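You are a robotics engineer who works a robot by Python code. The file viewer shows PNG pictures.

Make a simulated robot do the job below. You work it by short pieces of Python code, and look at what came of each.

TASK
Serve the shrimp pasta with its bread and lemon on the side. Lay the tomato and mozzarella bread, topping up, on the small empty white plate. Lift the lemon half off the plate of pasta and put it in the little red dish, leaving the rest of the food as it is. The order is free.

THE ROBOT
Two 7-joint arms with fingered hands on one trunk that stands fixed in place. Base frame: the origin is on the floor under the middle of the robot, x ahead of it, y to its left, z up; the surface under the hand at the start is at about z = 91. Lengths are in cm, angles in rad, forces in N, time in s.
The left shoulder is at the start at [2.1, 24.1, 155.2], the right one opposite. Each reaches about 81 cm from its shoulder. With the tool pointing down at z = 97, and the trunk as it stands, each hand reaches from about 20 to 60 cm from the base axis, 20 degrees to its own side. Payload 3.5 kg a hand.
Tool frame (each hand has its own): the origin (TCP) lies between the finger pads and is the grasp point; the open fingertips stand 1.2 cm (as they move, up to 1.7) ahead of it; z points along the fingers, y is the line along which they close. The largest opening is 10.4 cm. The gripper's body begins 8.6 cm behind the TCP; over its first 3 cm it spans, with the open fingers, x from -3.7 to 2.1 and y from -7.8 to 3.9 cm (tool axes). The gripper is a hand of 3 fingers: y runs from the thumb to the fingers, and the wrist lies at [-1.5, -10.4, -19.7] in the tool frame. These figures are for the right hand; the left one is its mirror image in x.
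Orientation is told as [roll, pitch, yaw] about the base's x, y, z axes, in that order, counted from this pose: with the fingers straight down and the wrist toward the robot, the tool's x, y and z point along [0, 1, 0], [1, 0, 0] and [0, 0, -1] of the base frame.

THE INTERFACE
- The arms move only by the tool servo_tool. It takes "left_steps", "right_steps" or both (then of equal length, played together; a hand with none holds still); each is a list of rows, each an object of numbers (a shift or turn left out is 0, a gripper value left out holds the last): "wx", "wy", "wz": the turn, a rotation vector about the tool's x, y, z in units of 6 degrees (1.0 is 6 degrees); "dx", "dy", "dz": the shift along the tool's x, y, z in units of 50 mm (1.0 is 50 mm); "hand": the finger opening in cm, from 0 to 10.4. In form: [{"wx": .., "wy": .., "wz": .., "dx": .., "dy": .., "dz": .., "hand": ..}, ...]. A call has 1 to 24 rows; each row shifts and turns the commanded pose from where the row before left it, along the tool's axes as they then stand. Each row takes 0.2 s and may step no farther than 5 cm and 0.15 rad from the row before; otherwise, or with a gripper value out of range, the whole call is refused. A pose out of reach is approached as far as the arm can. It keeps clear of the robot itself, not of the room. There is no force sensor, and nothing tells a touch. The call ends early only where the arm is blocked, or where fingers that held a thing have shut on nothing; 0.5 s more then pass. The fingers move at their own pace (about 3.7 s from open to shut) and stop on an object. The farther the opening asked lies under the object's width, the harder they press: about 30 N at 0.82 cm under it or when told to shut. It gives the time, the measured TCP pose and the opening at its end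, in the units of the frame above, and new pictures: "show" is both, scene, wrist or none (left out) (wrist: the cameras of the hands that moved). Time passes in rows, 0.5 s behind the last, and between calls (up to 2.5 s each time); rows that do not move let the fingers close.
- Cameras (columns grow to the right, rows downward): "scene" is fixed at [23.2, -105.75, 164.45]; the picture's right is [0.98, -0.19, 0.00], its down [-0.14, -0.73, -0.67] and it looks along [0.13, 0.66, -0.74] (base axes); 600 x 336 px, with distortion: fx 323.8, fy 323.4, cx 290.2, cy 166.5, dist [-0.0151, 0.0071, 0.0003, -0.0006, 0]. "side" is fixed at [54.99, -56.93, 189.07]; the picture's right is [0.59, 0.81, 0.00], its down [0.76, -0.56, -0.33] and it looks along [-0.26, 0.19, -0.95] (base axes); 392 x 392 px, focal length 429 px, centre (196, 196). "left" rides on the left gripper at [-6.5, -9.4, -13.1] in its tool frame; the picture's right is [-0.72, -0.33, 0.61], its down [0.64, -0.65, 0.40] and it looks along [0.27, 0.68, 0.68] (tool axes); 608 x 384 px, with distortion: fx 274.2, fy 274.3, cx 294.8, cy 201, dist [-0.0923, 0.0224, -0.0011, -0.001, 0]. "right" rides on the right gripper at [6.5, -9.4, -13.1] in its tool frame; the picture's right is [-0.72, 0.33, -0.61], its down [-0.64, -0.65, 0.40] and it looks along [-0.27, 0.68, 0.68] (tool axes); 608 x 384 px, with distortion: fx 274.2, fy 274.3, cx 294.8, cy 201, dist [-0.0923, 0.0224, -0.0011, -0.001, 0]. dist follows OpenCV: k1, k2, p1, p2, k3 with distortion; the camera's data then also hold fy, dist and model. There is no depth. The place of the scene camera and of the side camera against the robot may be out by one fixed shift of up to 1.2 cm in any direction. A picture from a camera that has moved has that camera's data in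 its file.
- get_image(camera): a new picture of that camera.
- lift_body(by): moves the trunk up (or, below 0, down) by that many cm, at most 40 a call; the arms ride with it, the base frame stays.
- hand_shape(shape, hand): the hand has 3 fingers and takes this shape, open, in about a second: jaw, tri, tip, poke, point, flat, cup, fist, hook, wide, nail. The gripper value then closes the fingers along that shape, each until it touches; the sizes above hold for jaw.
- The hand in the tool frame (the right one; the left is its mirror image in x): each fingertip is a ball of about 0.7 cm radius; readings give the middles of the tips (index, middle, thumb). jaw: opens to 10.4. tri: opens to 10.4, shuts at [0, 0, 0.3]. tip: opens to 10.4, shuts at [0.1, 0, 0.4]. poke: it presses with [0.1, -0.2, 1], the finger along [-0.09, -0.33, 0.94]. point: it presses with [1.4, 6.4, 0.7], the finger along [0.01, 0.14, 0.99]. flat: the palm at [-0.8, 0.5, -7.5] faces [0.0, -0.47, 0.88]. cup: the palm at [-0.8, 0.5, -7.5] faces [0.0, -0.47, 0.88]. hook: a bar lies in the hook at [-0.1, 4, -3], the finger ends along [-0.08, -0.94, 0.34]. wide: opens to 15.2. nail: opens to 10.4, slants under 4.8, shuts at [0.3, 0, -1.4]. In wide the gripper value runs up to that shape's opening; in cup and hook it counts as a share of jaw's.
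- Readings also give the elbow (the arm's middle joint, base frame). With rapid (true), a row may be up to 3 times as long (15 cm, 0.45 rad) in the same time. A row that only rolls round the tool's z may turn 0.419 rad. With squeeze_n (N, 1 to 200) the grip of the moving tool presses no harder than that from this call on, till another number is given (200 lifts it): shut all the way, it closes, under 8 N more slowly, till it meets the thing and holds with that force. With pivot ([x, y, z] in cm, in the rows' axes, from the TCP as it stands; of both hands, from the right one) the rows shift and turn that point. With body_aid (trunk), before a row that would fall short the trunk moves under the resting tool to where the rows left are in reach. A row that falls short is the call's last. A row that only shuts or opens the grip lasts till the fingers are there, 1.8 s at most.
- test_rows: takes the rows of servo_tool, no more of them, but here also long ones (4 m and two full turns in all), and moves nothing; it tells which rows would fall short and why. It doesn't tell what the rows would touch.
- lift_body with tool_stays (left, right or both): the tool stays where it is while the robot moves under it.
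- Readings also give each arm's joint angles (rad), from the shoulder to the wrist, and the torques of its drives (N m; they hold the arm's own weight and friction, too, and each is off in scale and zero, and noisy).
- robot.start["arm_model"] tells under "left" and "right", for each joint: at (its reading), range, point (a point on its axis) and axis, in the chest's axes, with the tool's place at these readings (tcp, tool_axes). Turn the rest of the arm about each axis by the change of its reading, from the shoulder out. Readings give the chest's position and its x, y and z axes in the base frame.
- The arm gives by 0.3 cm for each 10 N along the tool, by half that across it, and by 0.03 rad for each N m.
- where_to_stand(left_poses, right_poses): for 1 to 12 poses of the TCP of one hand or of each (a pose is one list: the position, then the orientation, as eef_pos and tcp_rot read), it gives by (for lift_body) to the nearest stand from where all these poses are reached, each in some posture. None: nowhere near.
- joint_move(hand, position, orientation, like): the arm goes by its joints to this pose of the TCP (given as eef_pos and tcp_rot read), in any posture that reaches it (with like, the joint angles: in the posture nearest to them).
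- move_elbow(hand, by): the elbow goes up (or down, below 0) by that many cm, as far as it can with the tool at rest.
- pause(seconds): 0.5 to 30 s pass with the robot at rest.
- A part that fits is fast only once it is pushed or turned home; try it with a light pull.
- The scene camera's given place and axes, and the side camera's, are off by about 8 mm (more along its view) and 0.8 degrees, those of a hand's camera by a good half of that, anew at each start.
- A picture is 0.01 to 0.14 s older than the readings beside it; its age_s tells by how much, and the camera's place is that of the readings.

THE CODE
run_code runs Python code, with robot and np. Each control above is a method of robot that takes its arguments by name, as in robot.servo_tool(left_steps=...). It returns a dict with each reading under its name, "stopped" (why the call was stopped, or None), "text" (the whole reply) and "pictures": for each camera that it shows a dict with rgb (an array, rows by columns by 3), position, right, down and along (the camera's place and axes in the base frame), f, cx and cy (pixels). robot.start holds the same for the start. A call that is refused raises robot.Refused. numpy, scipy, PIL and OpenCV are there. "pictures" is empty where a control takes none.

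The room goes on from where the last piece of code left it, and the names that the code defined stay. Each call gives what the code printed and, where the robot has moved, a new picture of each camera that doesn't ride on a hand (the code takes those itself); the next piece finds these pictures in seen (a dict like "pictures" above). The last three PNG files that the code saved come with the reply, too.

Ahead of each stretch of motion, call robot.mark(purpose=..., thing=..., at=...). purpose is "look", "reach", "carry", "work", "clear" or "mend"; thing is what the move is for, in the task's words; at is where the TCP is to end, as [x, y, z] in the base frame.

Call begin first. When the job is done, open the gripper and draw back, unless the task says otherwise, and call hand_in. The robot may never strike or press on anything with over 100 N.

Request:
begin()

```text
The code runs in /workdir/runs/start0.
time: 0.0
left_eef_pos: [34.27, -4.98, 119.62]
left_tcp_rot: [0.002, -0.003, -0.001]
left_width: 10.35
left_shape: jaw
left_fingertips: [[-0.62, 5.78, 0.33], [1.12, 5.89, 0.44], [0.0, -5.93, 0.24]]
left_joint angles: [0.309, -0.089, -1.012, 1.894, -0.34, -1.772, 0.908]
left_joint torques: [6.46, -5.42, 0.97, 5.46, -0.44, 0.42, 0.07]
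left_elbow: [12.46, 18.82, 127.02]
right_eef_pos: [33.53, -40.87, 123.03]
right_tcp_rot: [0.001, -0.001, 0.001]
right_width: 10.37
right_shape: jaw
right_fingertips: [[0.58, 5.81, 0.36], [-1.15, 5.9, 0.39], [0.05, -5.93, 0.2]]
right_joint angles: [-0.682, 1.141, 0.424, 2.239, 0.806, -0.972, 0.546]
right_joint torques: [1.9, 9.6, 6.45, 1.4, -0.31, 0.48, 0.01]
right_elbow: [-3.14, -52.08, 144.59]
trunk travel left (down, up): [-64.6, 10.8]
chest position: [-0.01, 0.13, 155.06]
chest axes: [[1.0, 0.0, -0.0025], [0.0, 1.0, 0.0], [0.0025, 0.0, 1.0]]
at 0 s; pictures: scene, side
```

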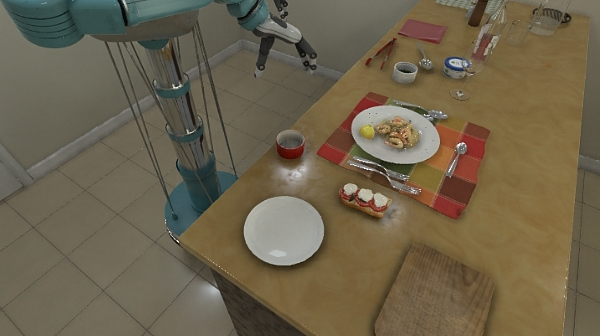

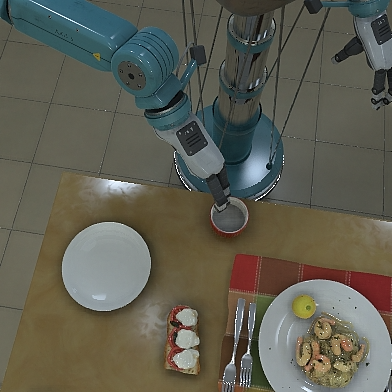

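```python
import numpy as np, cv2
from PIL import Image
print(robot.start.keys())
print(robot.start['pictures'].keys())
P={}
for c in ['scene','side','left','right']:
    r=robot.get_image(camera=c)
    p=r['pictures'][c]; P[c]=p
    print(c,{k:v for k,v in p.items() if k!='rgb'})
def save(img,name,s=1,box=None):
    im=Image.fromarray(np.asarray(img).astype(np.uint8))
    if box: im=im.crop(box)
    im=im.resize((int(im.width*s),int(im.height*s)),Image.BICUBIC); im.save(name)
save(P['scene']['rgb'],'a.png',2.5)
save(P['right']['rgb'],'b.png',2)
save(P['left']['rgb'],'c.png',2)
print(robot.start['arm_model'])
```

```text
dict_keys(['stopped', 'text', 'time', 'left_eef_pos', 'left_tcp_rot', 'left_width', 'left_shape', 'left_fingertips', 'left_joint angles', 'left_joint torques', 'left_elbow', 'right_eef_pos', 'right_tcp_rot', 'right_width', 'right_shape', 'right_fingertips', 'right_joint angles', 'right_joint torques', 'right_elbow', 'trunk travel left (down, up)', 'chest position', 'chest axes', 'pictures', 'arm_model'])
dict_keys(['scene', 'right', 'left', 'side'])
scene {'position': array([  23.2 , -105.75,  164.45]), 'right': array([ 0.9813, -0.1923,  0.    ]), 'down': array([-0.1423, -0.7263, -0.6725]), 'along': array([ 0.1293,  0.6599, -0.7401]), 'f': 323.8, 'cx': 290.2, 'cy': 166.5, 'fy': 323.4, 'dist': array([-0.0151,  0.0071,  0.0003, -0.0006,  0.    ]), 'model': 'radial', 'age_s': 0.075}
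side {'position': array([ 54.99, -56.93, 189.07]), 'right': array([0.5908, 0.8068, 0.    ]), 'down': array([ 0.7626, -0.5584, -0.3267]), 'along': array([-0.2636,  0.193 , -0.9451]), 'f': 428.7, 'cx': 196.0, 'cy': 196.0, 'age_s': 0.1}
left {'position': array([ 24.92, -11.59, 132.61]), 'right': array([-0.3261, -0.7187, -0.6141]), 'down': array([-0.6539,  0.6407, -0.4026]), 'along': array([ 0.6827,  0.2703, -0.6788]), 'f': 274.2, 'cx': 294.8, 'cy': 201.0, 'fy': 274.3, 'dist': array([-0.0923,  0.0224, -0.0011, -0.001 ,  0.    ]), 'model': 'radial', 'age_s': 0.079}
right {'position': array([ 24.07, -34.32, 135.97]), 'right': array([ 0.3262, -0.7189,  0.6139]), 'down': array([-0.6523, -0.6412, -0.4043]), 'along': array([ 0.6842, -0.2685, -0.678 ]), 'f': 274.2, 'cx': 294.8, 'cy': 201.0, 'fy': 274.3, 'dist': array([-0.0923,  0.0224, -0.0011, -0.001 ,  0.    ]), 'model': 'radial', 'age_s': 0.102}
{'left': {'at': [0.3084, -0.08866, -1.01264, 1.89438, -0.34051, -1.77168, 0.90827], 'range': [[-1.15192, 2.96706], [-0.40143, 2.56563], [-2.56563, 2.56563], [0.03491, 2.51327], [-2.86234, 2.86234], [-2.00713, 2.00713], [-3.00197, 3.00197]], 'point': [[2.0, 17.35, 0.0], [2.0, 24.05, 0.0], [4.74, 23.25, -8.59], [12.5, 18.95, -27.96], [16.98, 11.05, -25.68], [23.81, -3.58, -15.79], [27.13, -3.57, -20.18]], 'axis': [[0.0, -1.0, 0.0], [0.9528, 0.0, 0.3036], [-0.3024, 0.0886, 0.9491], [-0.8225, -0.5275, -0.2128], [-0.3606, 0.7729, -0.5221], [-0.6283, -0.615, -0.4765], [-0.6035, -0.0012, 0.7973]], 'slides': [False, False, False, False, False, False, False], 'tcp': [34.29, -5.06, -35.5], 'tool_axes': [[-0.0007, 1.0, 0.001], [1.0, 0.0007, 0.0022], [0.0022, 0.001, -1.0]]}, 'right': {'at': [-0.68295, 1.14197, 0.42446, 2.23943, 0.80704, -0.97145, 0.54611], 'range': [[-1.15192, 2.96706], [-0.40143, 2.56563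], [-2.56563, 2.56563], [0.03491, 2.51327], [-2.86234, 2.86234], [-2.00713, 2.00713], [-3.00197, 3.00197]], 'point': [[2.0, -17.35, 0.0], [2.0, -24.05, 0.0], [-0.37, -32.28, -2.92], [-3.2, -51.97, -10.55], [5.93, -50.5, -11.99], [23.02, -42.37, -12.43], [26.34, -42.37, -16.81]], 'axis': [[0.0, -1.0, 0.0], [-0.7757, 0.0, 0.6311], [-0.2624, -0.9095, -0.3225], [0.2036, -0.3789, 0.9028], [0.9028, 0.4294, -0.0233], [0.4144, -0.8541, 0.3142], [0.6042, 0.0, -0.7968]], 'slides': [False, False, False, False, False, False, False], 'tcp': [33.52, -40.86, -32.12], 'tool_axes': [[-0.0006, 1.0, -0.0004], [1.0, 0.0006, 0.003], [0.003, -0.0004, -1.0]]}}
at 0 s; pictures: a.png, b.png, c.png
```

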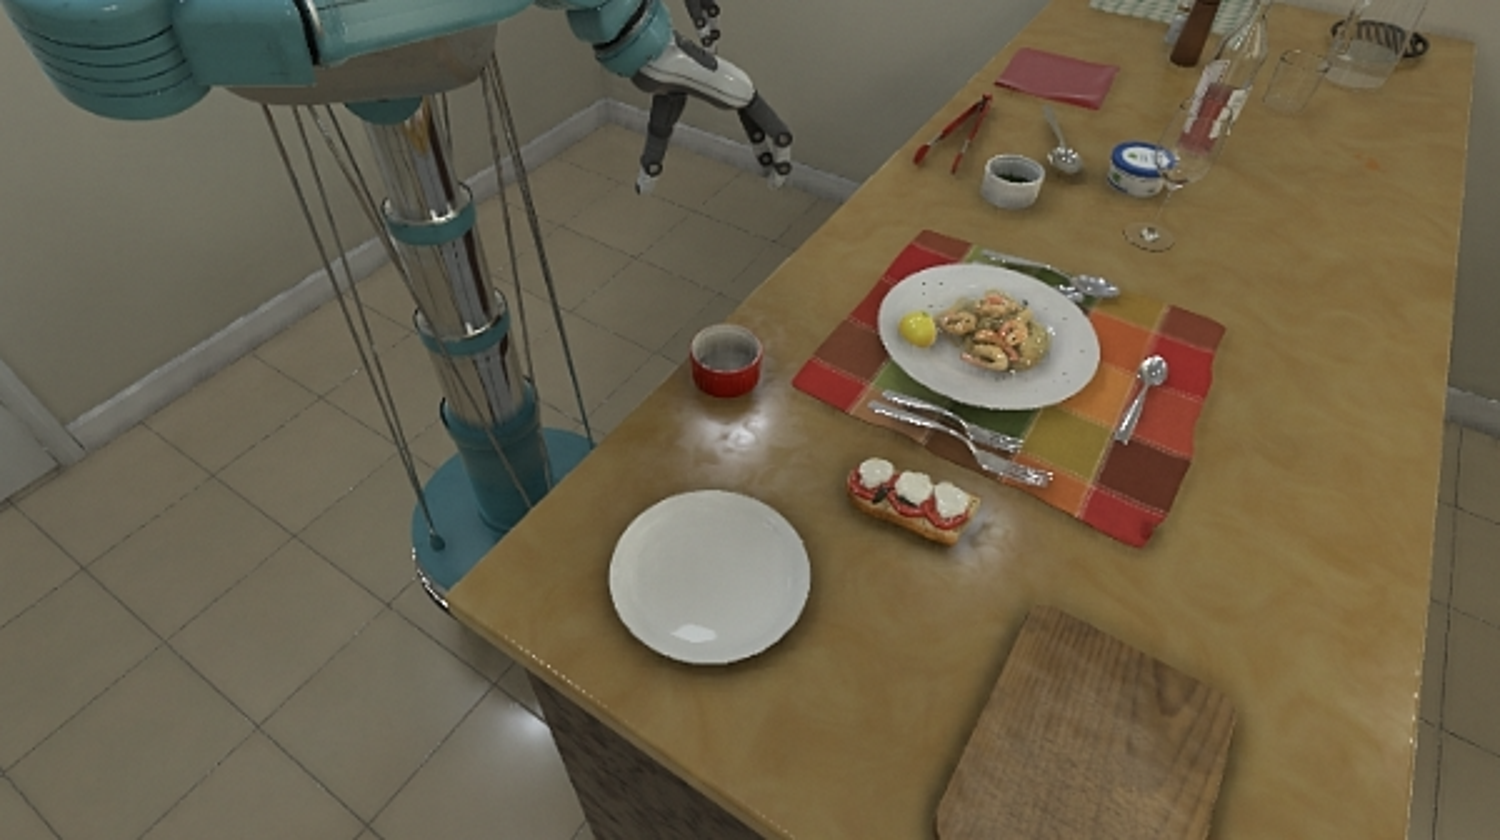

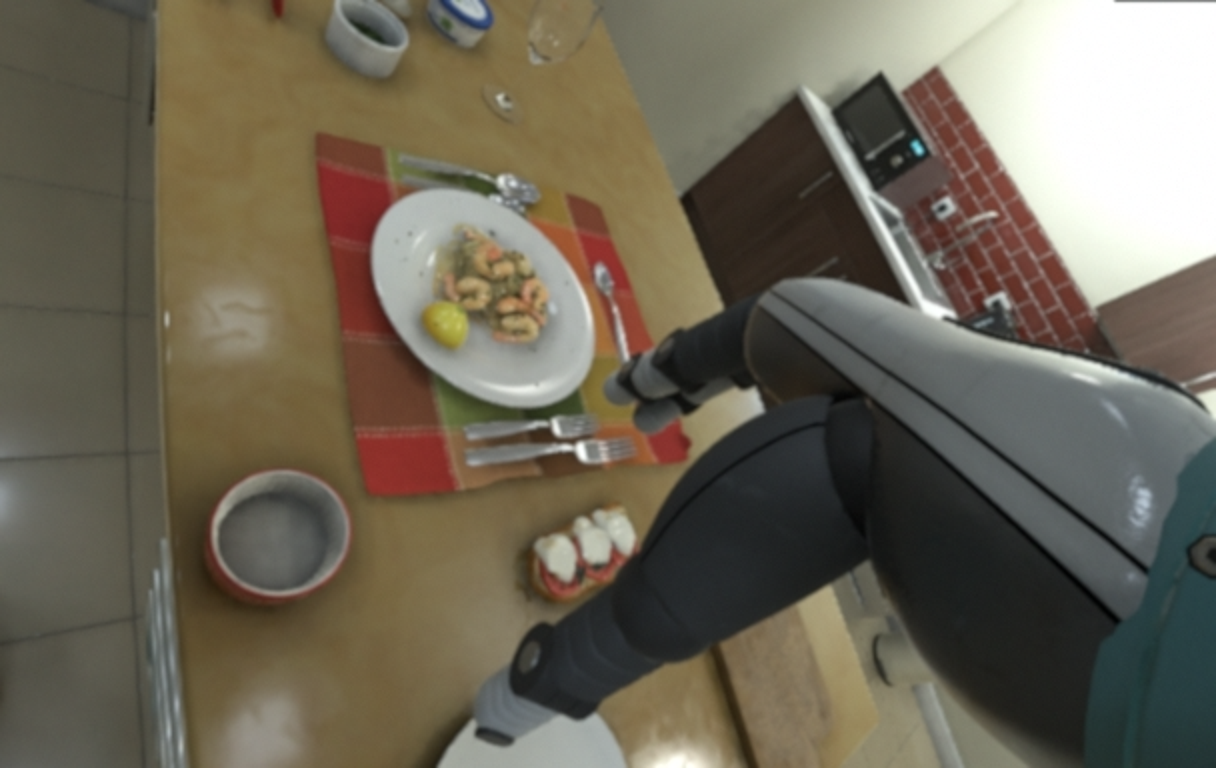

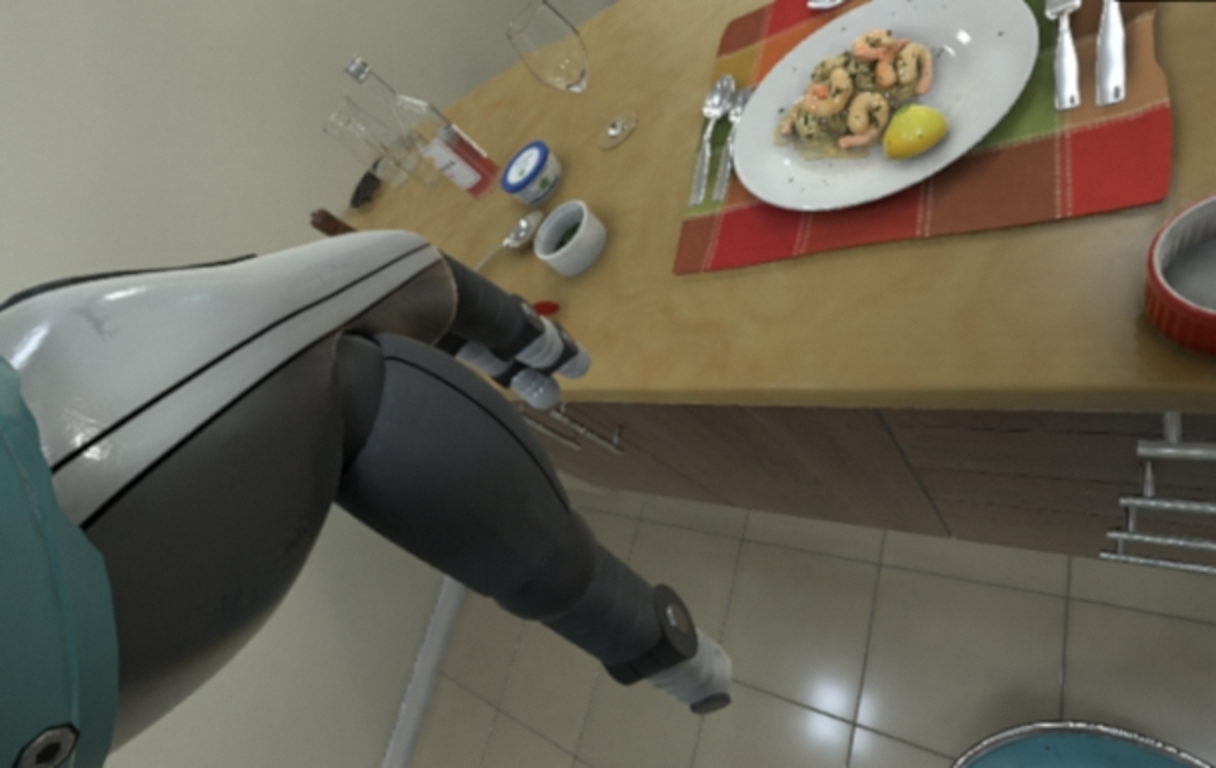

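```python
def KD(p):
    K=np.array([[p['f'],0,p['cx']],[0,p.get('fy',p['f']),p['cy']],[0,0,1.]])
    D=np.array(p.get('dist',np.zeros(5)),float)
    return K,D
def Rc(p): return np.array([p['right'],p['down'],p['along']],float).T
def ray(p,uv):
    K,D=KD(p)
    n=cv2.undistortPointsIter(np.array([[uv]],float),K,D,None,None,(cv2.TERM_CRITERIA_COUNT|cv2.TERM_CRITERIA_EPS,50,1e-9))[0,0]
    d=Rc(p)@np.array([n[0],n[1],1.]); return np.array(p['position'],float),d/np.linalg.norm(d)
def onz(p,uv,z):
    o,d=ray(p,uv); return o+d*(z-o[2])/d[2]
def proj(p,X):
    K,D=KD(p); X=np.atleast_2d(np.array(X,float))
    Xc=(X-p['position'])@Rc(p)
    return cv2.projectPoints(Xc,np.zeros(3),np.zeros(3),K,D)[0][:,0]
def tri(obs):
    A=np.zeros((3,3));b=np.zeros(3)
    for p,uv in obs:
        o,d=ray(p,uv);M=np.eye(3)-np.outer(d,d);A+=M;b+=M@o
    X=np.linalg.solve(A,b)
    return X,[round(float(np.linalg.norm(np.cross(X-ray(p,uv)[0],ray(p,uv)[1]))),2) for p,uv in obs]
from PIL import ImageDraw
def crop(p,box,s,grid=10,pts=None):
    im=Image.fromarray(np.asarray(p['rgb']).astype(np.uint8)).crop(box)
    im=im.resize((im.width*s,im.height*s),Image.BICUBIC)
    d=ImageDraw.Draw(im)
    if grid:
        for x in range((box[0]//grid+1)*grid,box[2],grid):
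            X=(x-box[0]+.5)*s; d.line([X,0,X,6],fill=(0,255,255)); d.text((X-8,8),str(x),fill=(0,255,255))
        for y in range((box[1]//grid+1)*grid,box[3],grid):
            Y=(y-box[1]+.5)*s; d.line([0,Y,6,Y],fill=(0,255,255)); d.text((8,Y-5),str(y),fill=(0,255,255))
        for x in range((box[0]//grid+1)*grid,box[2],grid):
            for y in range((box[1]//grid+1)*grid,box[3],grid):
                X=(x-box[0]+.5)*s;Y=(y-box[1]+.5)*s; d.ellipse([X-1,Y-1,X+1,Y+1],fill=(0,255,255))
    if pts is not None:
        for u,v in proj(p,pts):
            X=(u-box[0]+.5)*s;Y=(v-box[1]+.5)*s; d.ellipse([X-1.5,Y-1.5,X+1.5,Y+1.5],fill=(255,0,255))
    return im
def hcat(ims,name):
    W=sum(i.width for i in ims);H=max(i.height for i in ims)
    o=Image.new('RGB',(W,H));x=0
    for i in ims: o.paste(i,(x,0));x+=i.width
    o.save(name)
def avg(c,n=6):
    ps=[robot.get_image(camera=c)['pictures'][c] for i in range(n)]
    p=dict(ps[-1]); p['rgb']=np.mean([q['rgb'].astype(float) for q in ps],0); return p
for c in P: P[c]=avg(c)
crop(P['scene'],(235,95,445,275),6).save('a.png')
crop(P['side'],(50,185,392,392),4).save('b.png')
crop(P['right'],(90,90,340,320),5).save('c.png')
```

```text
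at 0 s; pictures: a.png, b.png, c.png
```

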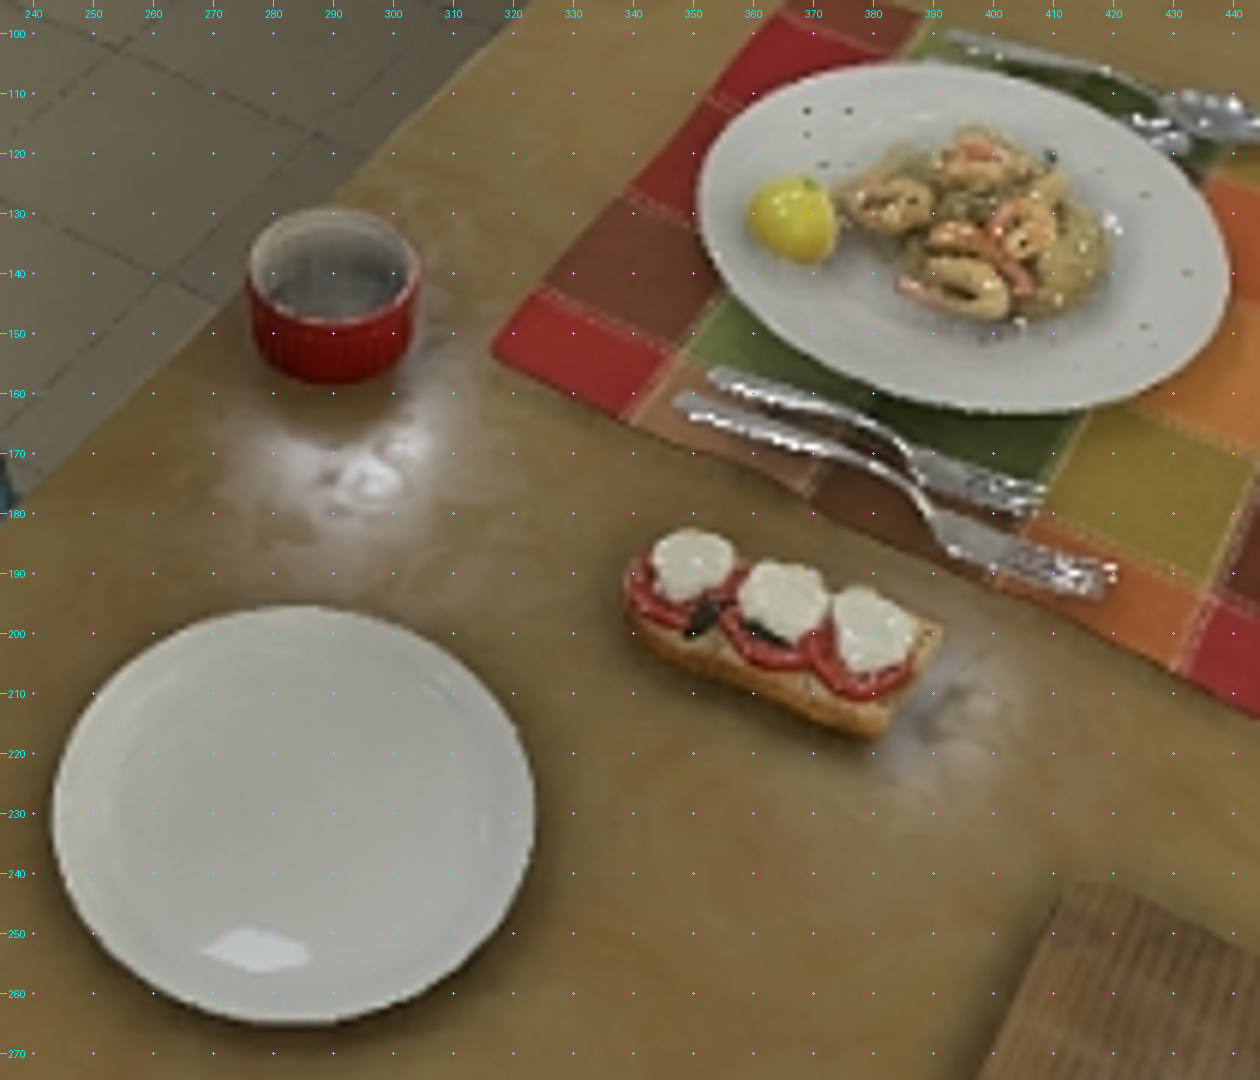

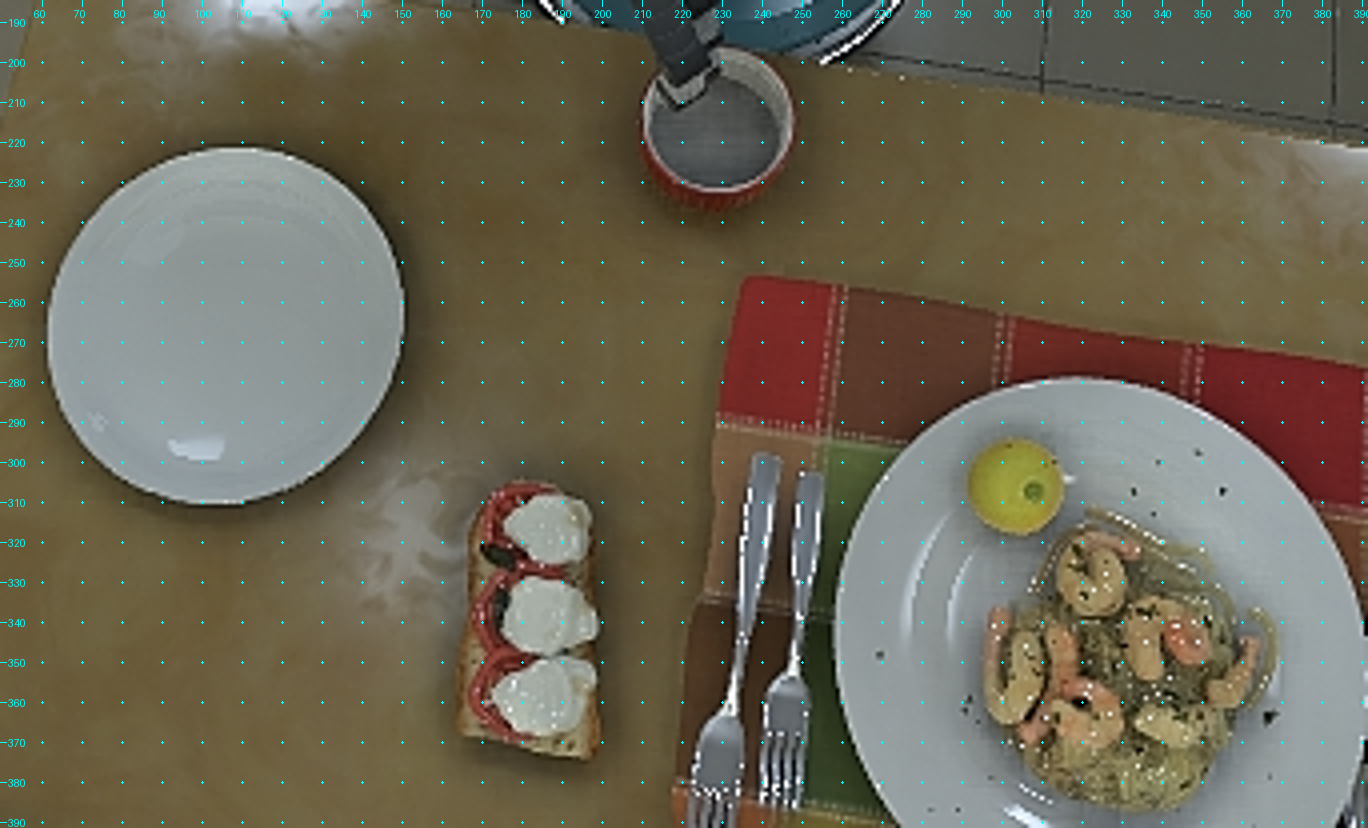

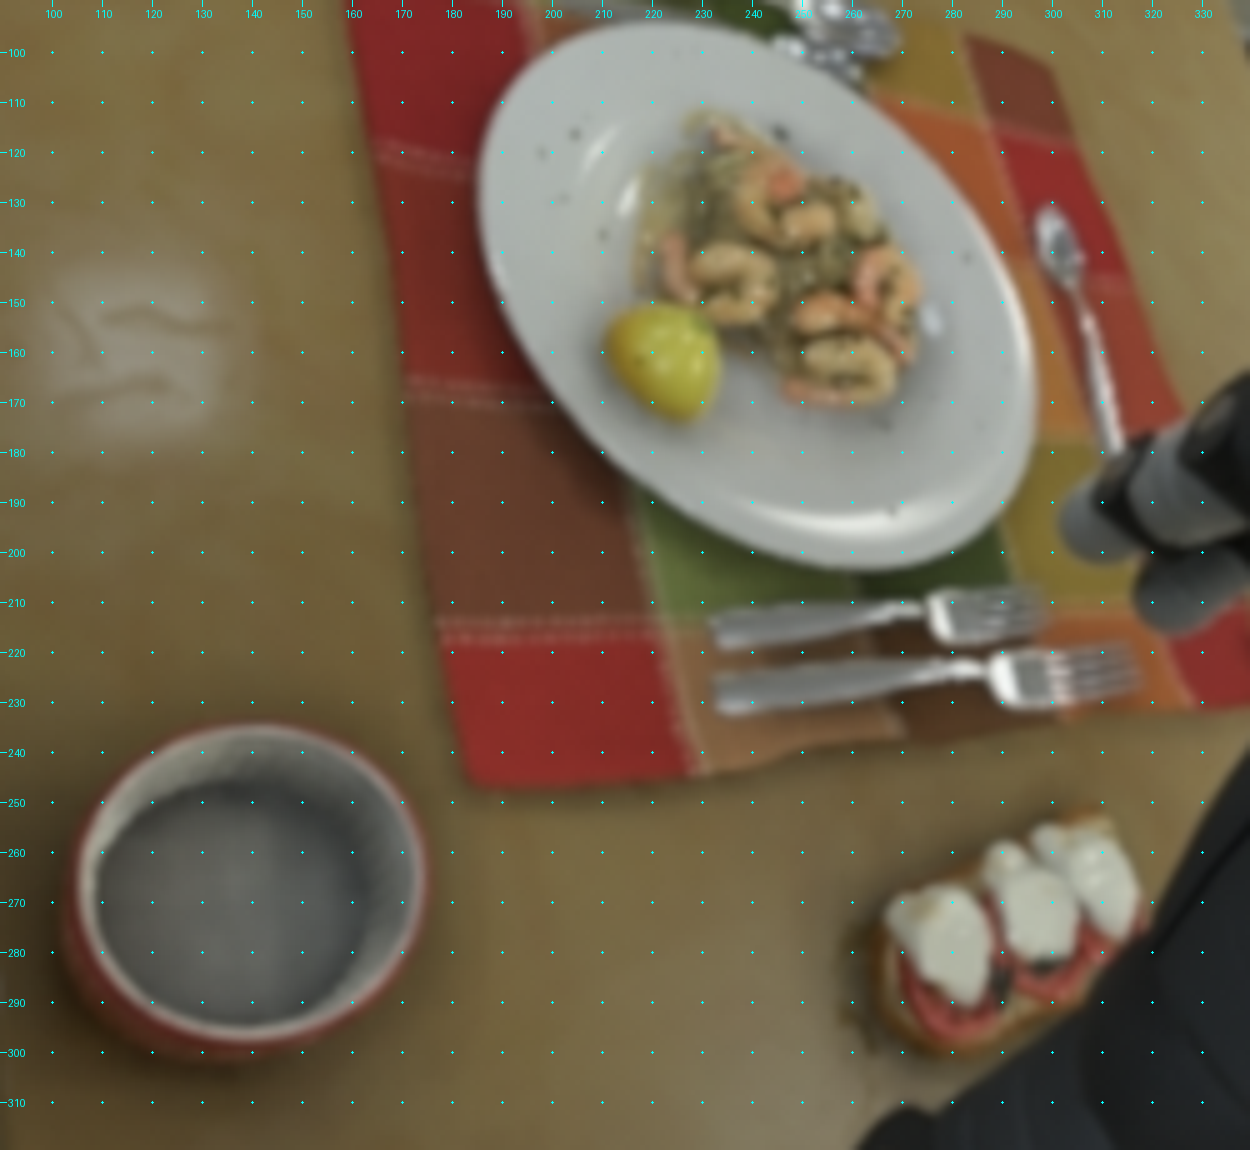

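```python
crop(P['left'],(330,0,608,190),5).save('a.png')
hcat([crop(P['left'],(425,35,490,100),10),crop(P['right'],(190,130,255,195),10)],'b.png')
hcat([crop(P['scene'],(345,105,395,155),13),crop(P['side'],(275,275,340,340),10)],'c.png')
```

```text
at 0 s; pictures: a.png, b.png, c.png
```

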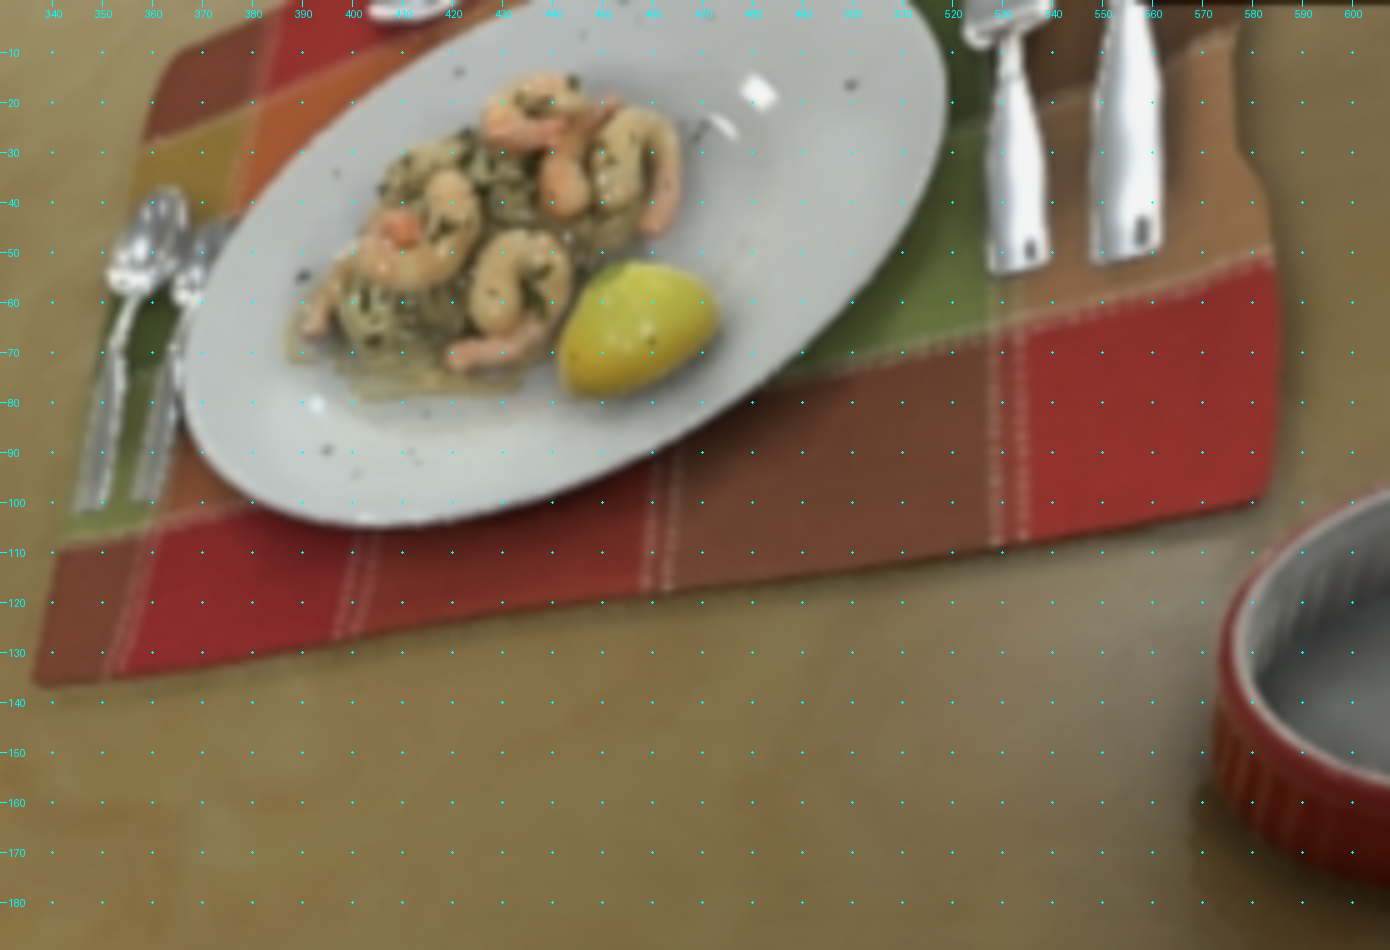

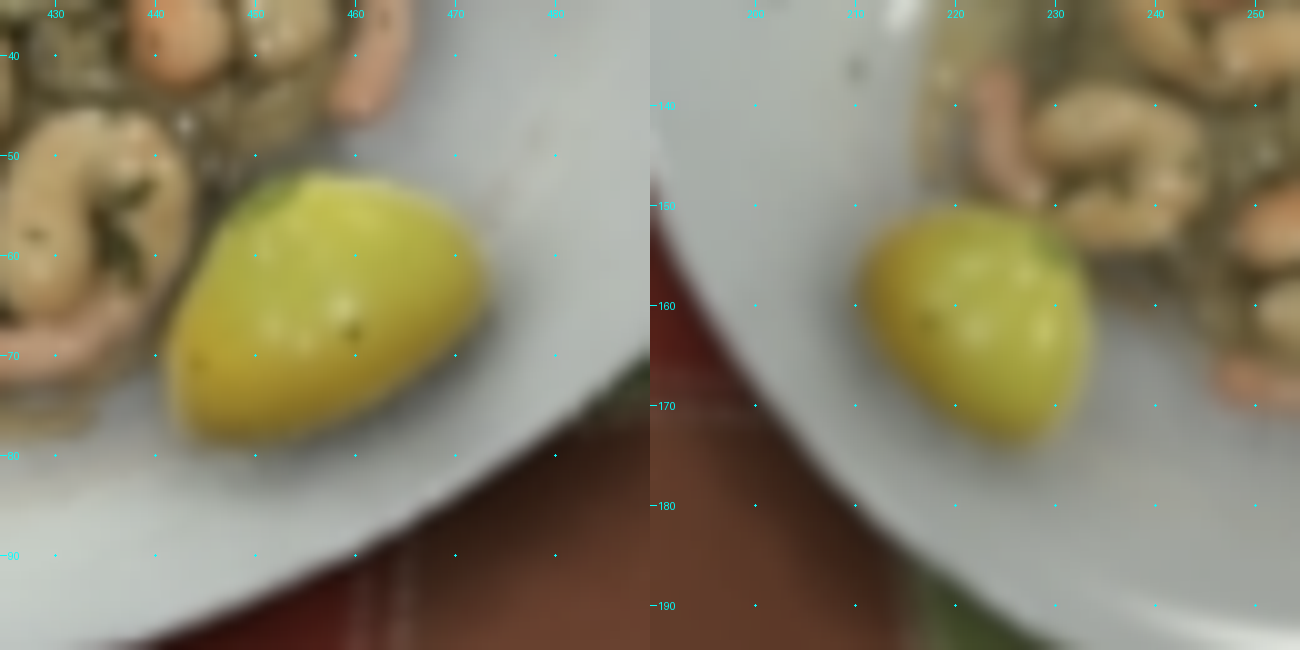

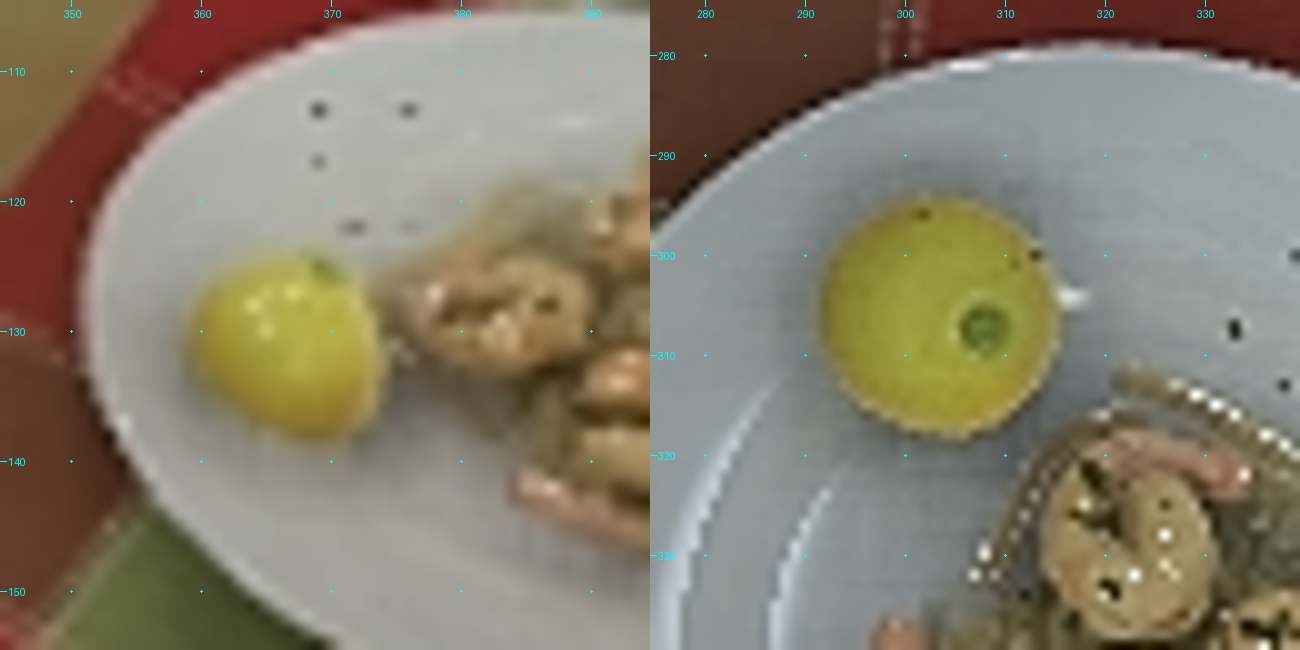

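```python
from scipy.spatial.transform import Rotation as Rot
R0=np.array([[0,1,0],[1,0,0],[0,0,-1.]]).T
def Rt(rpy): return Rot.from_euler('xyz',rpy).as_matrix()@R0
def rpy_of(R): return Rot.from_matrix(R@R0.T).as_euler('xyz')
S=robot.start
def tips(r,h): return np.array(r[h+'_eef_pos'])+np.array(r[h+'_fingertips'])@Rt(r[h+'_tcp_rot']).T
T=np.vstack([tips(S,'right'),tips(S,'left')])
print(T)
for c in P: print(c,proj(P[c],T).round(1))
crop(P['scene'],(230,0,340,90),10,pts=T).save('a.png')
hcat([crop(P['side'],(190,160,250,230),10,pts=T),crop(P['side'],(322,35,392,120),10,pts=T)],'b.png')
hcat([crop(P['right'],(220,160,380,384),4,pts=T[:3]),crop(P['left'],(220,150,380,384),4,pts=T[3:])],'c.png')
```

```text
[[ 39.33977325 -40.28383022 122.67639036]
 [ 39.43153486 -42.01370846 122.64475039]
 [ 27.60015568 -40.82572985 122.8241202 ]
 [ 40.05034548  -5.60511942 119.30610213]
 [ 40.1624047   -3.86501409 119.19991282]
 [ 28.34075013  -4.97359075 119.36221159]]
scene [[304.   74.3]
 [306.   78.4]
 [254.6  80.4]
 [281.5  24.5]
 [280.9  22.5]
 [244.1  26.7]]
side [[221.6 198.8]
 [213.5 205.3]
 [177.3 147.6]
 [371.1 103.2]
 [378.1  99.2]
 [331.3  58.7]]
left [[ 2.91050000e+03 -2.63690000e+03]
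 [ 4.40820000e+03 -4.22730000e+03]
 [ 2.44349446e+09 -1.54663286e+09]
 [ 2.80900000e+02  1.91800000e+02]
 [ 2.65800000e+02  2.05800000e+02]
 [ 3.40600000e+02  3.49600000e+02]]
right [[   309.2    191.1]
 [   324.7    204.8]
 [   249.1    347.2]
 [  -272.3   -287.9]
 [  -388.4   -389.1]
 [-20644.7 -10234.1]]
at 0 s; pictures: a.png, b.png, c.png
```

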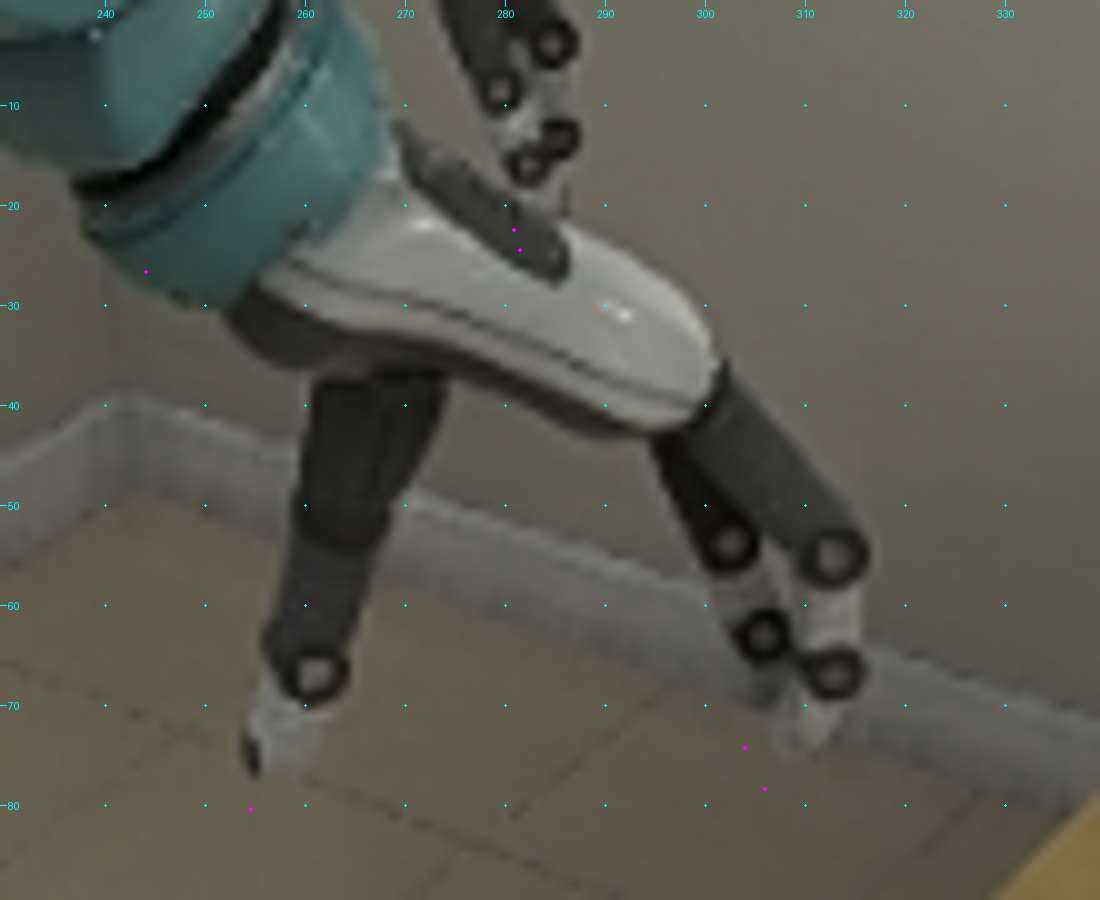

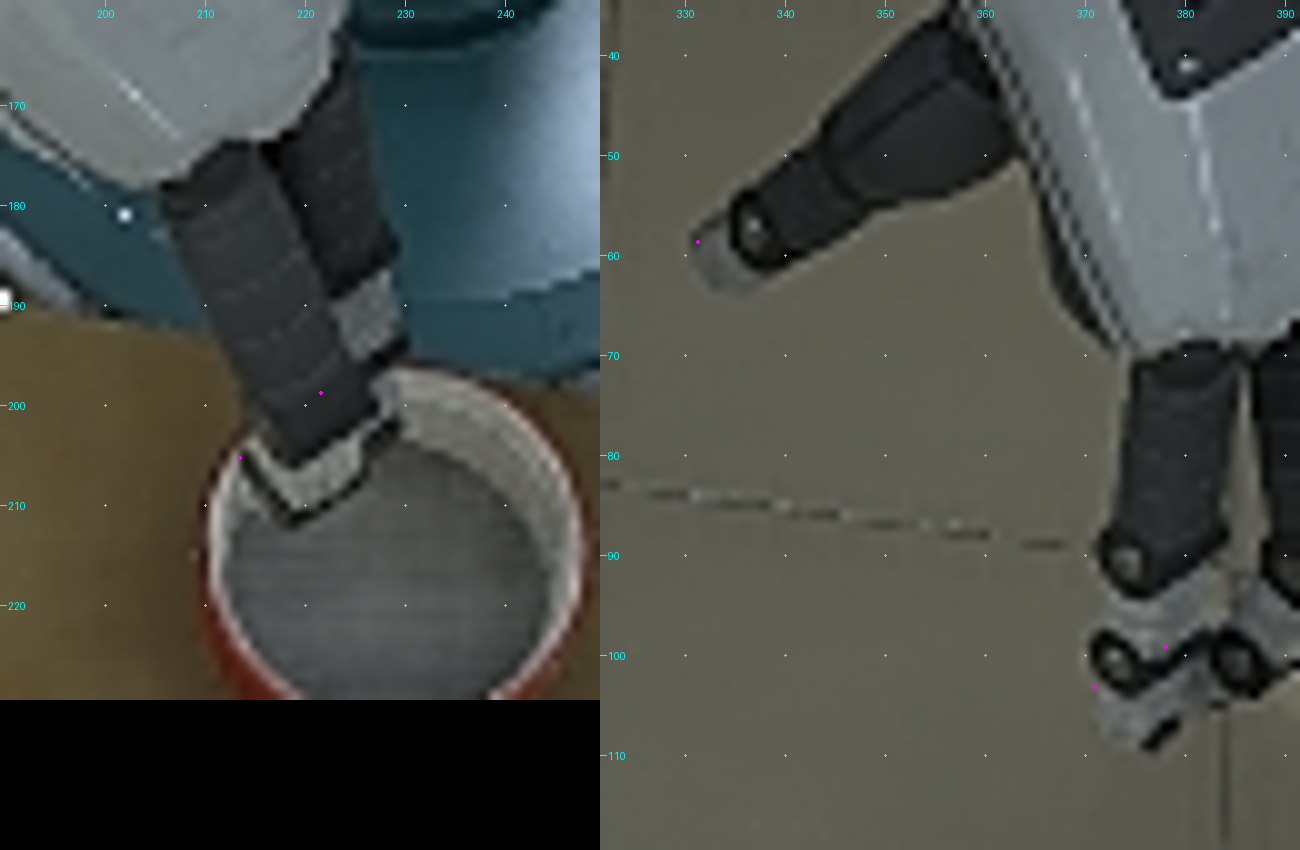

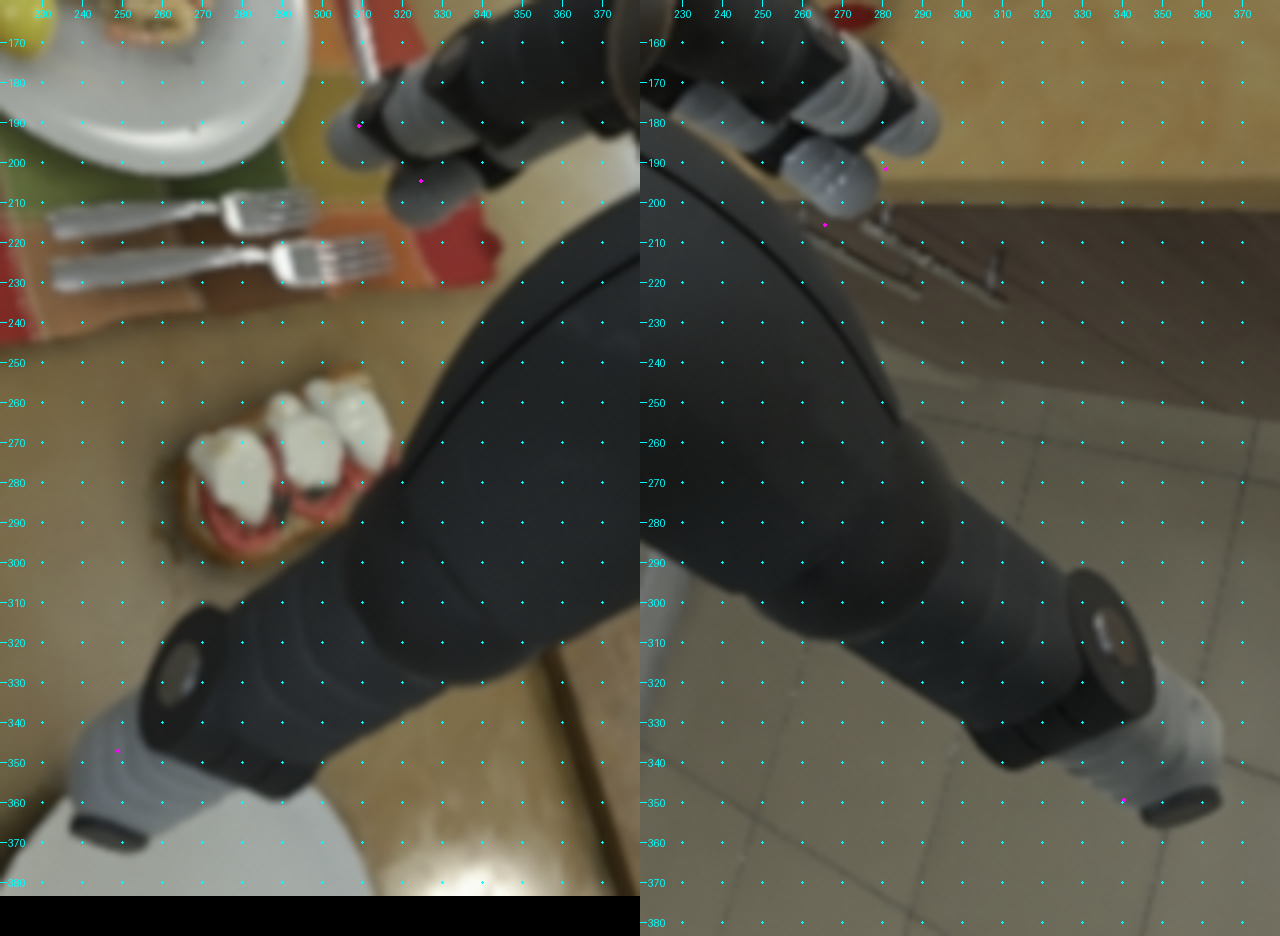

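```python
from scipy.optimize import least_squares
LM={
'corner':dict(scene=(316.3,152.7),side=(235.5,253.5),right=(184,246.8),left=(582.5,99)),
'A':dict(side=(355,307.2),scene=(376,113),right=(204.6,116.3),left=(394.8,89.6)),
'B':dict(side=(349,297.5),scene=(369,113),right=(198,120.2),left=(400.7,94.3)),
'C':dict(side=(333,307.3),scene=(371.6,122),right=(210.2,136.5)),
'D':dict(side=(366.8,363.7),scene=(409.6,120.6),right=(245.7,116.2),left=(390.2,54.8)),
'E':dict(side=(269.5,348),right=(268,192),left=(499.8,16.4)),
'stem':dict(side=(307.8,307.2),scene=(369.3,125.2),right=(229.5,154),left=(451.5,54)),
'spot':dict(side=(301.8,295.8),left=(459.7,67.6),right=(217.5,161.8)),
'm0':dict(side=(228.3,290.5),scene=(339,164.7),right=(228,244),left=(583.5,51)),
'm1':dict(side=(259.5,256),scene=(324.5,142.5),right=(177,215.5),left=(531.5,108.3)),
'm2':dict(side=(300.5,263),scene=(338.5,127),right=(171,167),left=(461,117.7)),
'm3':dict(side=(347.8,270.3),scene=(352.5,110.5),right=(164.7,120),left=(399,127.3)),
'm4':dict(left=(336,137),right=(158.5,66),scene=(369,92)),
'basil1':dict(side=(174,323),scene=(352,197.5),right=(289,286)),
'basil2':dict(side=(174.5,338),scene=(362,200),right=(298.5,283)),
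}
FT=[('right',0,(310,193.5)),('right',1,(325.5,207)),('right',2,(251,353)),('left',3,(286,180.3)),('left',4,(270,195)),('left',5,(351,339)),
('scene',1,(309.8,72)),('scene',2,(257.5,74)),('side',3,(375,104.5)),('side',5,(335,60))]
cams=['scene','side','left','right']
def corr(p,x):
    q=dict(p);R=Rc(p); q['position']=np.array(p['position'])+R@x[:3]
    R2=R@Rot.from_rotvec(x[3:]).as_matrix(); q['right'],q['down'],q['along']=R2.T; return q
names=list(LM)
X0=np.array([tri([(P[c],uv) for c,uv in LM[n].items()])[0] for n in names])
def res(v):
    Q={c:corr(P[c],v[6*i:6*i+6]) for i,c in enumerate(cams)}
    X=v[24:].reshape(-1,3);r=[]
    for n,x in zip(names,X):
        for c,uv in LM[n].items(): r+=list((proj(Q[c],x)[0]-uv)/(1.2 if n.startswith('basil') else .6))
    for c,i,uv in FT: r+=list((proj(Q[c],T[i])[0]-uv)/((4 if i in(2,5) else 1.5) if c in('left','right') else 1.))
    for i,c in enumerate(cams):
        s=(.8,.012) if i<2 else (.35,.006)
        r+=list(v[6*i:6*i+3]/s[0])+list(v[6*i+3:6*i+6]/s[1])
    zs=[X[names.index(n)][2] for n in ['corner','m0','m1','m2','m3','m4']]
    r+=list((np.array(zs)-np.mean(zs))/.15)
    return np.array(r)
sol=least_squares(res,np.r_[np.zeros(24),X0.ravel()],loss='soft_l1')
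CX={c:sol.x[6*i:6*i+6] for i,c in enumerate(cams)}
Q={c:corr(P[c],CX[c]) for c in cams}
np.set_printoptions(suppress=True,precision=3,linewidth=150)
print(CX,np.sqrt(np.mean(sol.fun**2)))
for n,x,x0 in zip(names,sol.x[24:].reshape(-1,3),X0): print(n,x,x0,tri([(Q[c],uv) for c,uv in LM[n].items()])[1])
```

```text
{'scene': array([-0.677,  1.561,  0.134,  0.002, -0.002,  0.   ]), 'side': array([-0.175, -0.11 ,  0.657,  0.001, -0.002, -0.006]), 'left': array([-0.346,  0.613,  0.384, -0.011, -0.002,  0.001]), 'right': array([-0.083, -0.175,  0.002,  0.   ,  0.001, -0.005])} 0.46106664010445503
corner [ 43.918 -37.916  91.126] [ 44.063 -38.085  92.568] [0.08, 0.0, 0.08, 0.04]
A [ 68.623 -24.394  92.799] [ 68.702 -24.894  93.939] [0.05, 0.05, 0.08, 0.05]
B [ 66.255 -24.187  93.018] [ 66.308 -24.673  94.175] [0.06, 0.09, 0.02, 0.07]
C [ 65.883 -28.085  92.133] [ 66.28  -28.086  92.857] [0.05, 0.06, 0.02]
D [ 78.562 -30.175  92.44 ] [ 78.543 -30.664  93.619] [0.02, 0.06, 0.05, 0.06]
E [ 64.208 -44.737  92.928] [ 64.192 -45.145  93.6  ] [0.01, 0.01, 0.01]
stem [ 62.33  -33.476  95.82 ] [ 62.365 -33.833  96.975] [0.03, 0.05, 0.03, 0.03]
spot [ 59.899 -32.708  94.558] [ 59.951 -33.155  95.213] [0.05, 0.01, 0.06]
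m0 [ 49.508 -44.177  91.12 ] [ 49.596 -44.278  92.396] [0.16, 0.07, 0.17, 0.07]
m1 [ 47.599 -33.811  91.155] [ 47.758 -34.078  92.512] [0.04, 0.1, 0.04, 0.05]
m2 [ 54.4   -27.249  91.176] [ 54.502 -27.661  92.465] [0.07, 0.06, 0.07, 0.01]
m3 [ 61.913 -19.723  91.171] [ 62.    -20.249  92.439] [0.06, 0.04, 0.09, 0.05]
m4 [72.108 -9.702 91.14 ] [ 71.606 -10.621  92.641] [0.07, 0.15, 0.17]
basil1 [ 48.606 -58.069  93.427] [ 48.923 -57.856  94.215] [0.28, 0.17, 0.31]
basil2 [ 50.855 -59.727  93.375] [ 51.149 -59.488  94.255] [0.04, 0.09, 0.11]
at 0 s; pictures: none, as the robot has not moved
```

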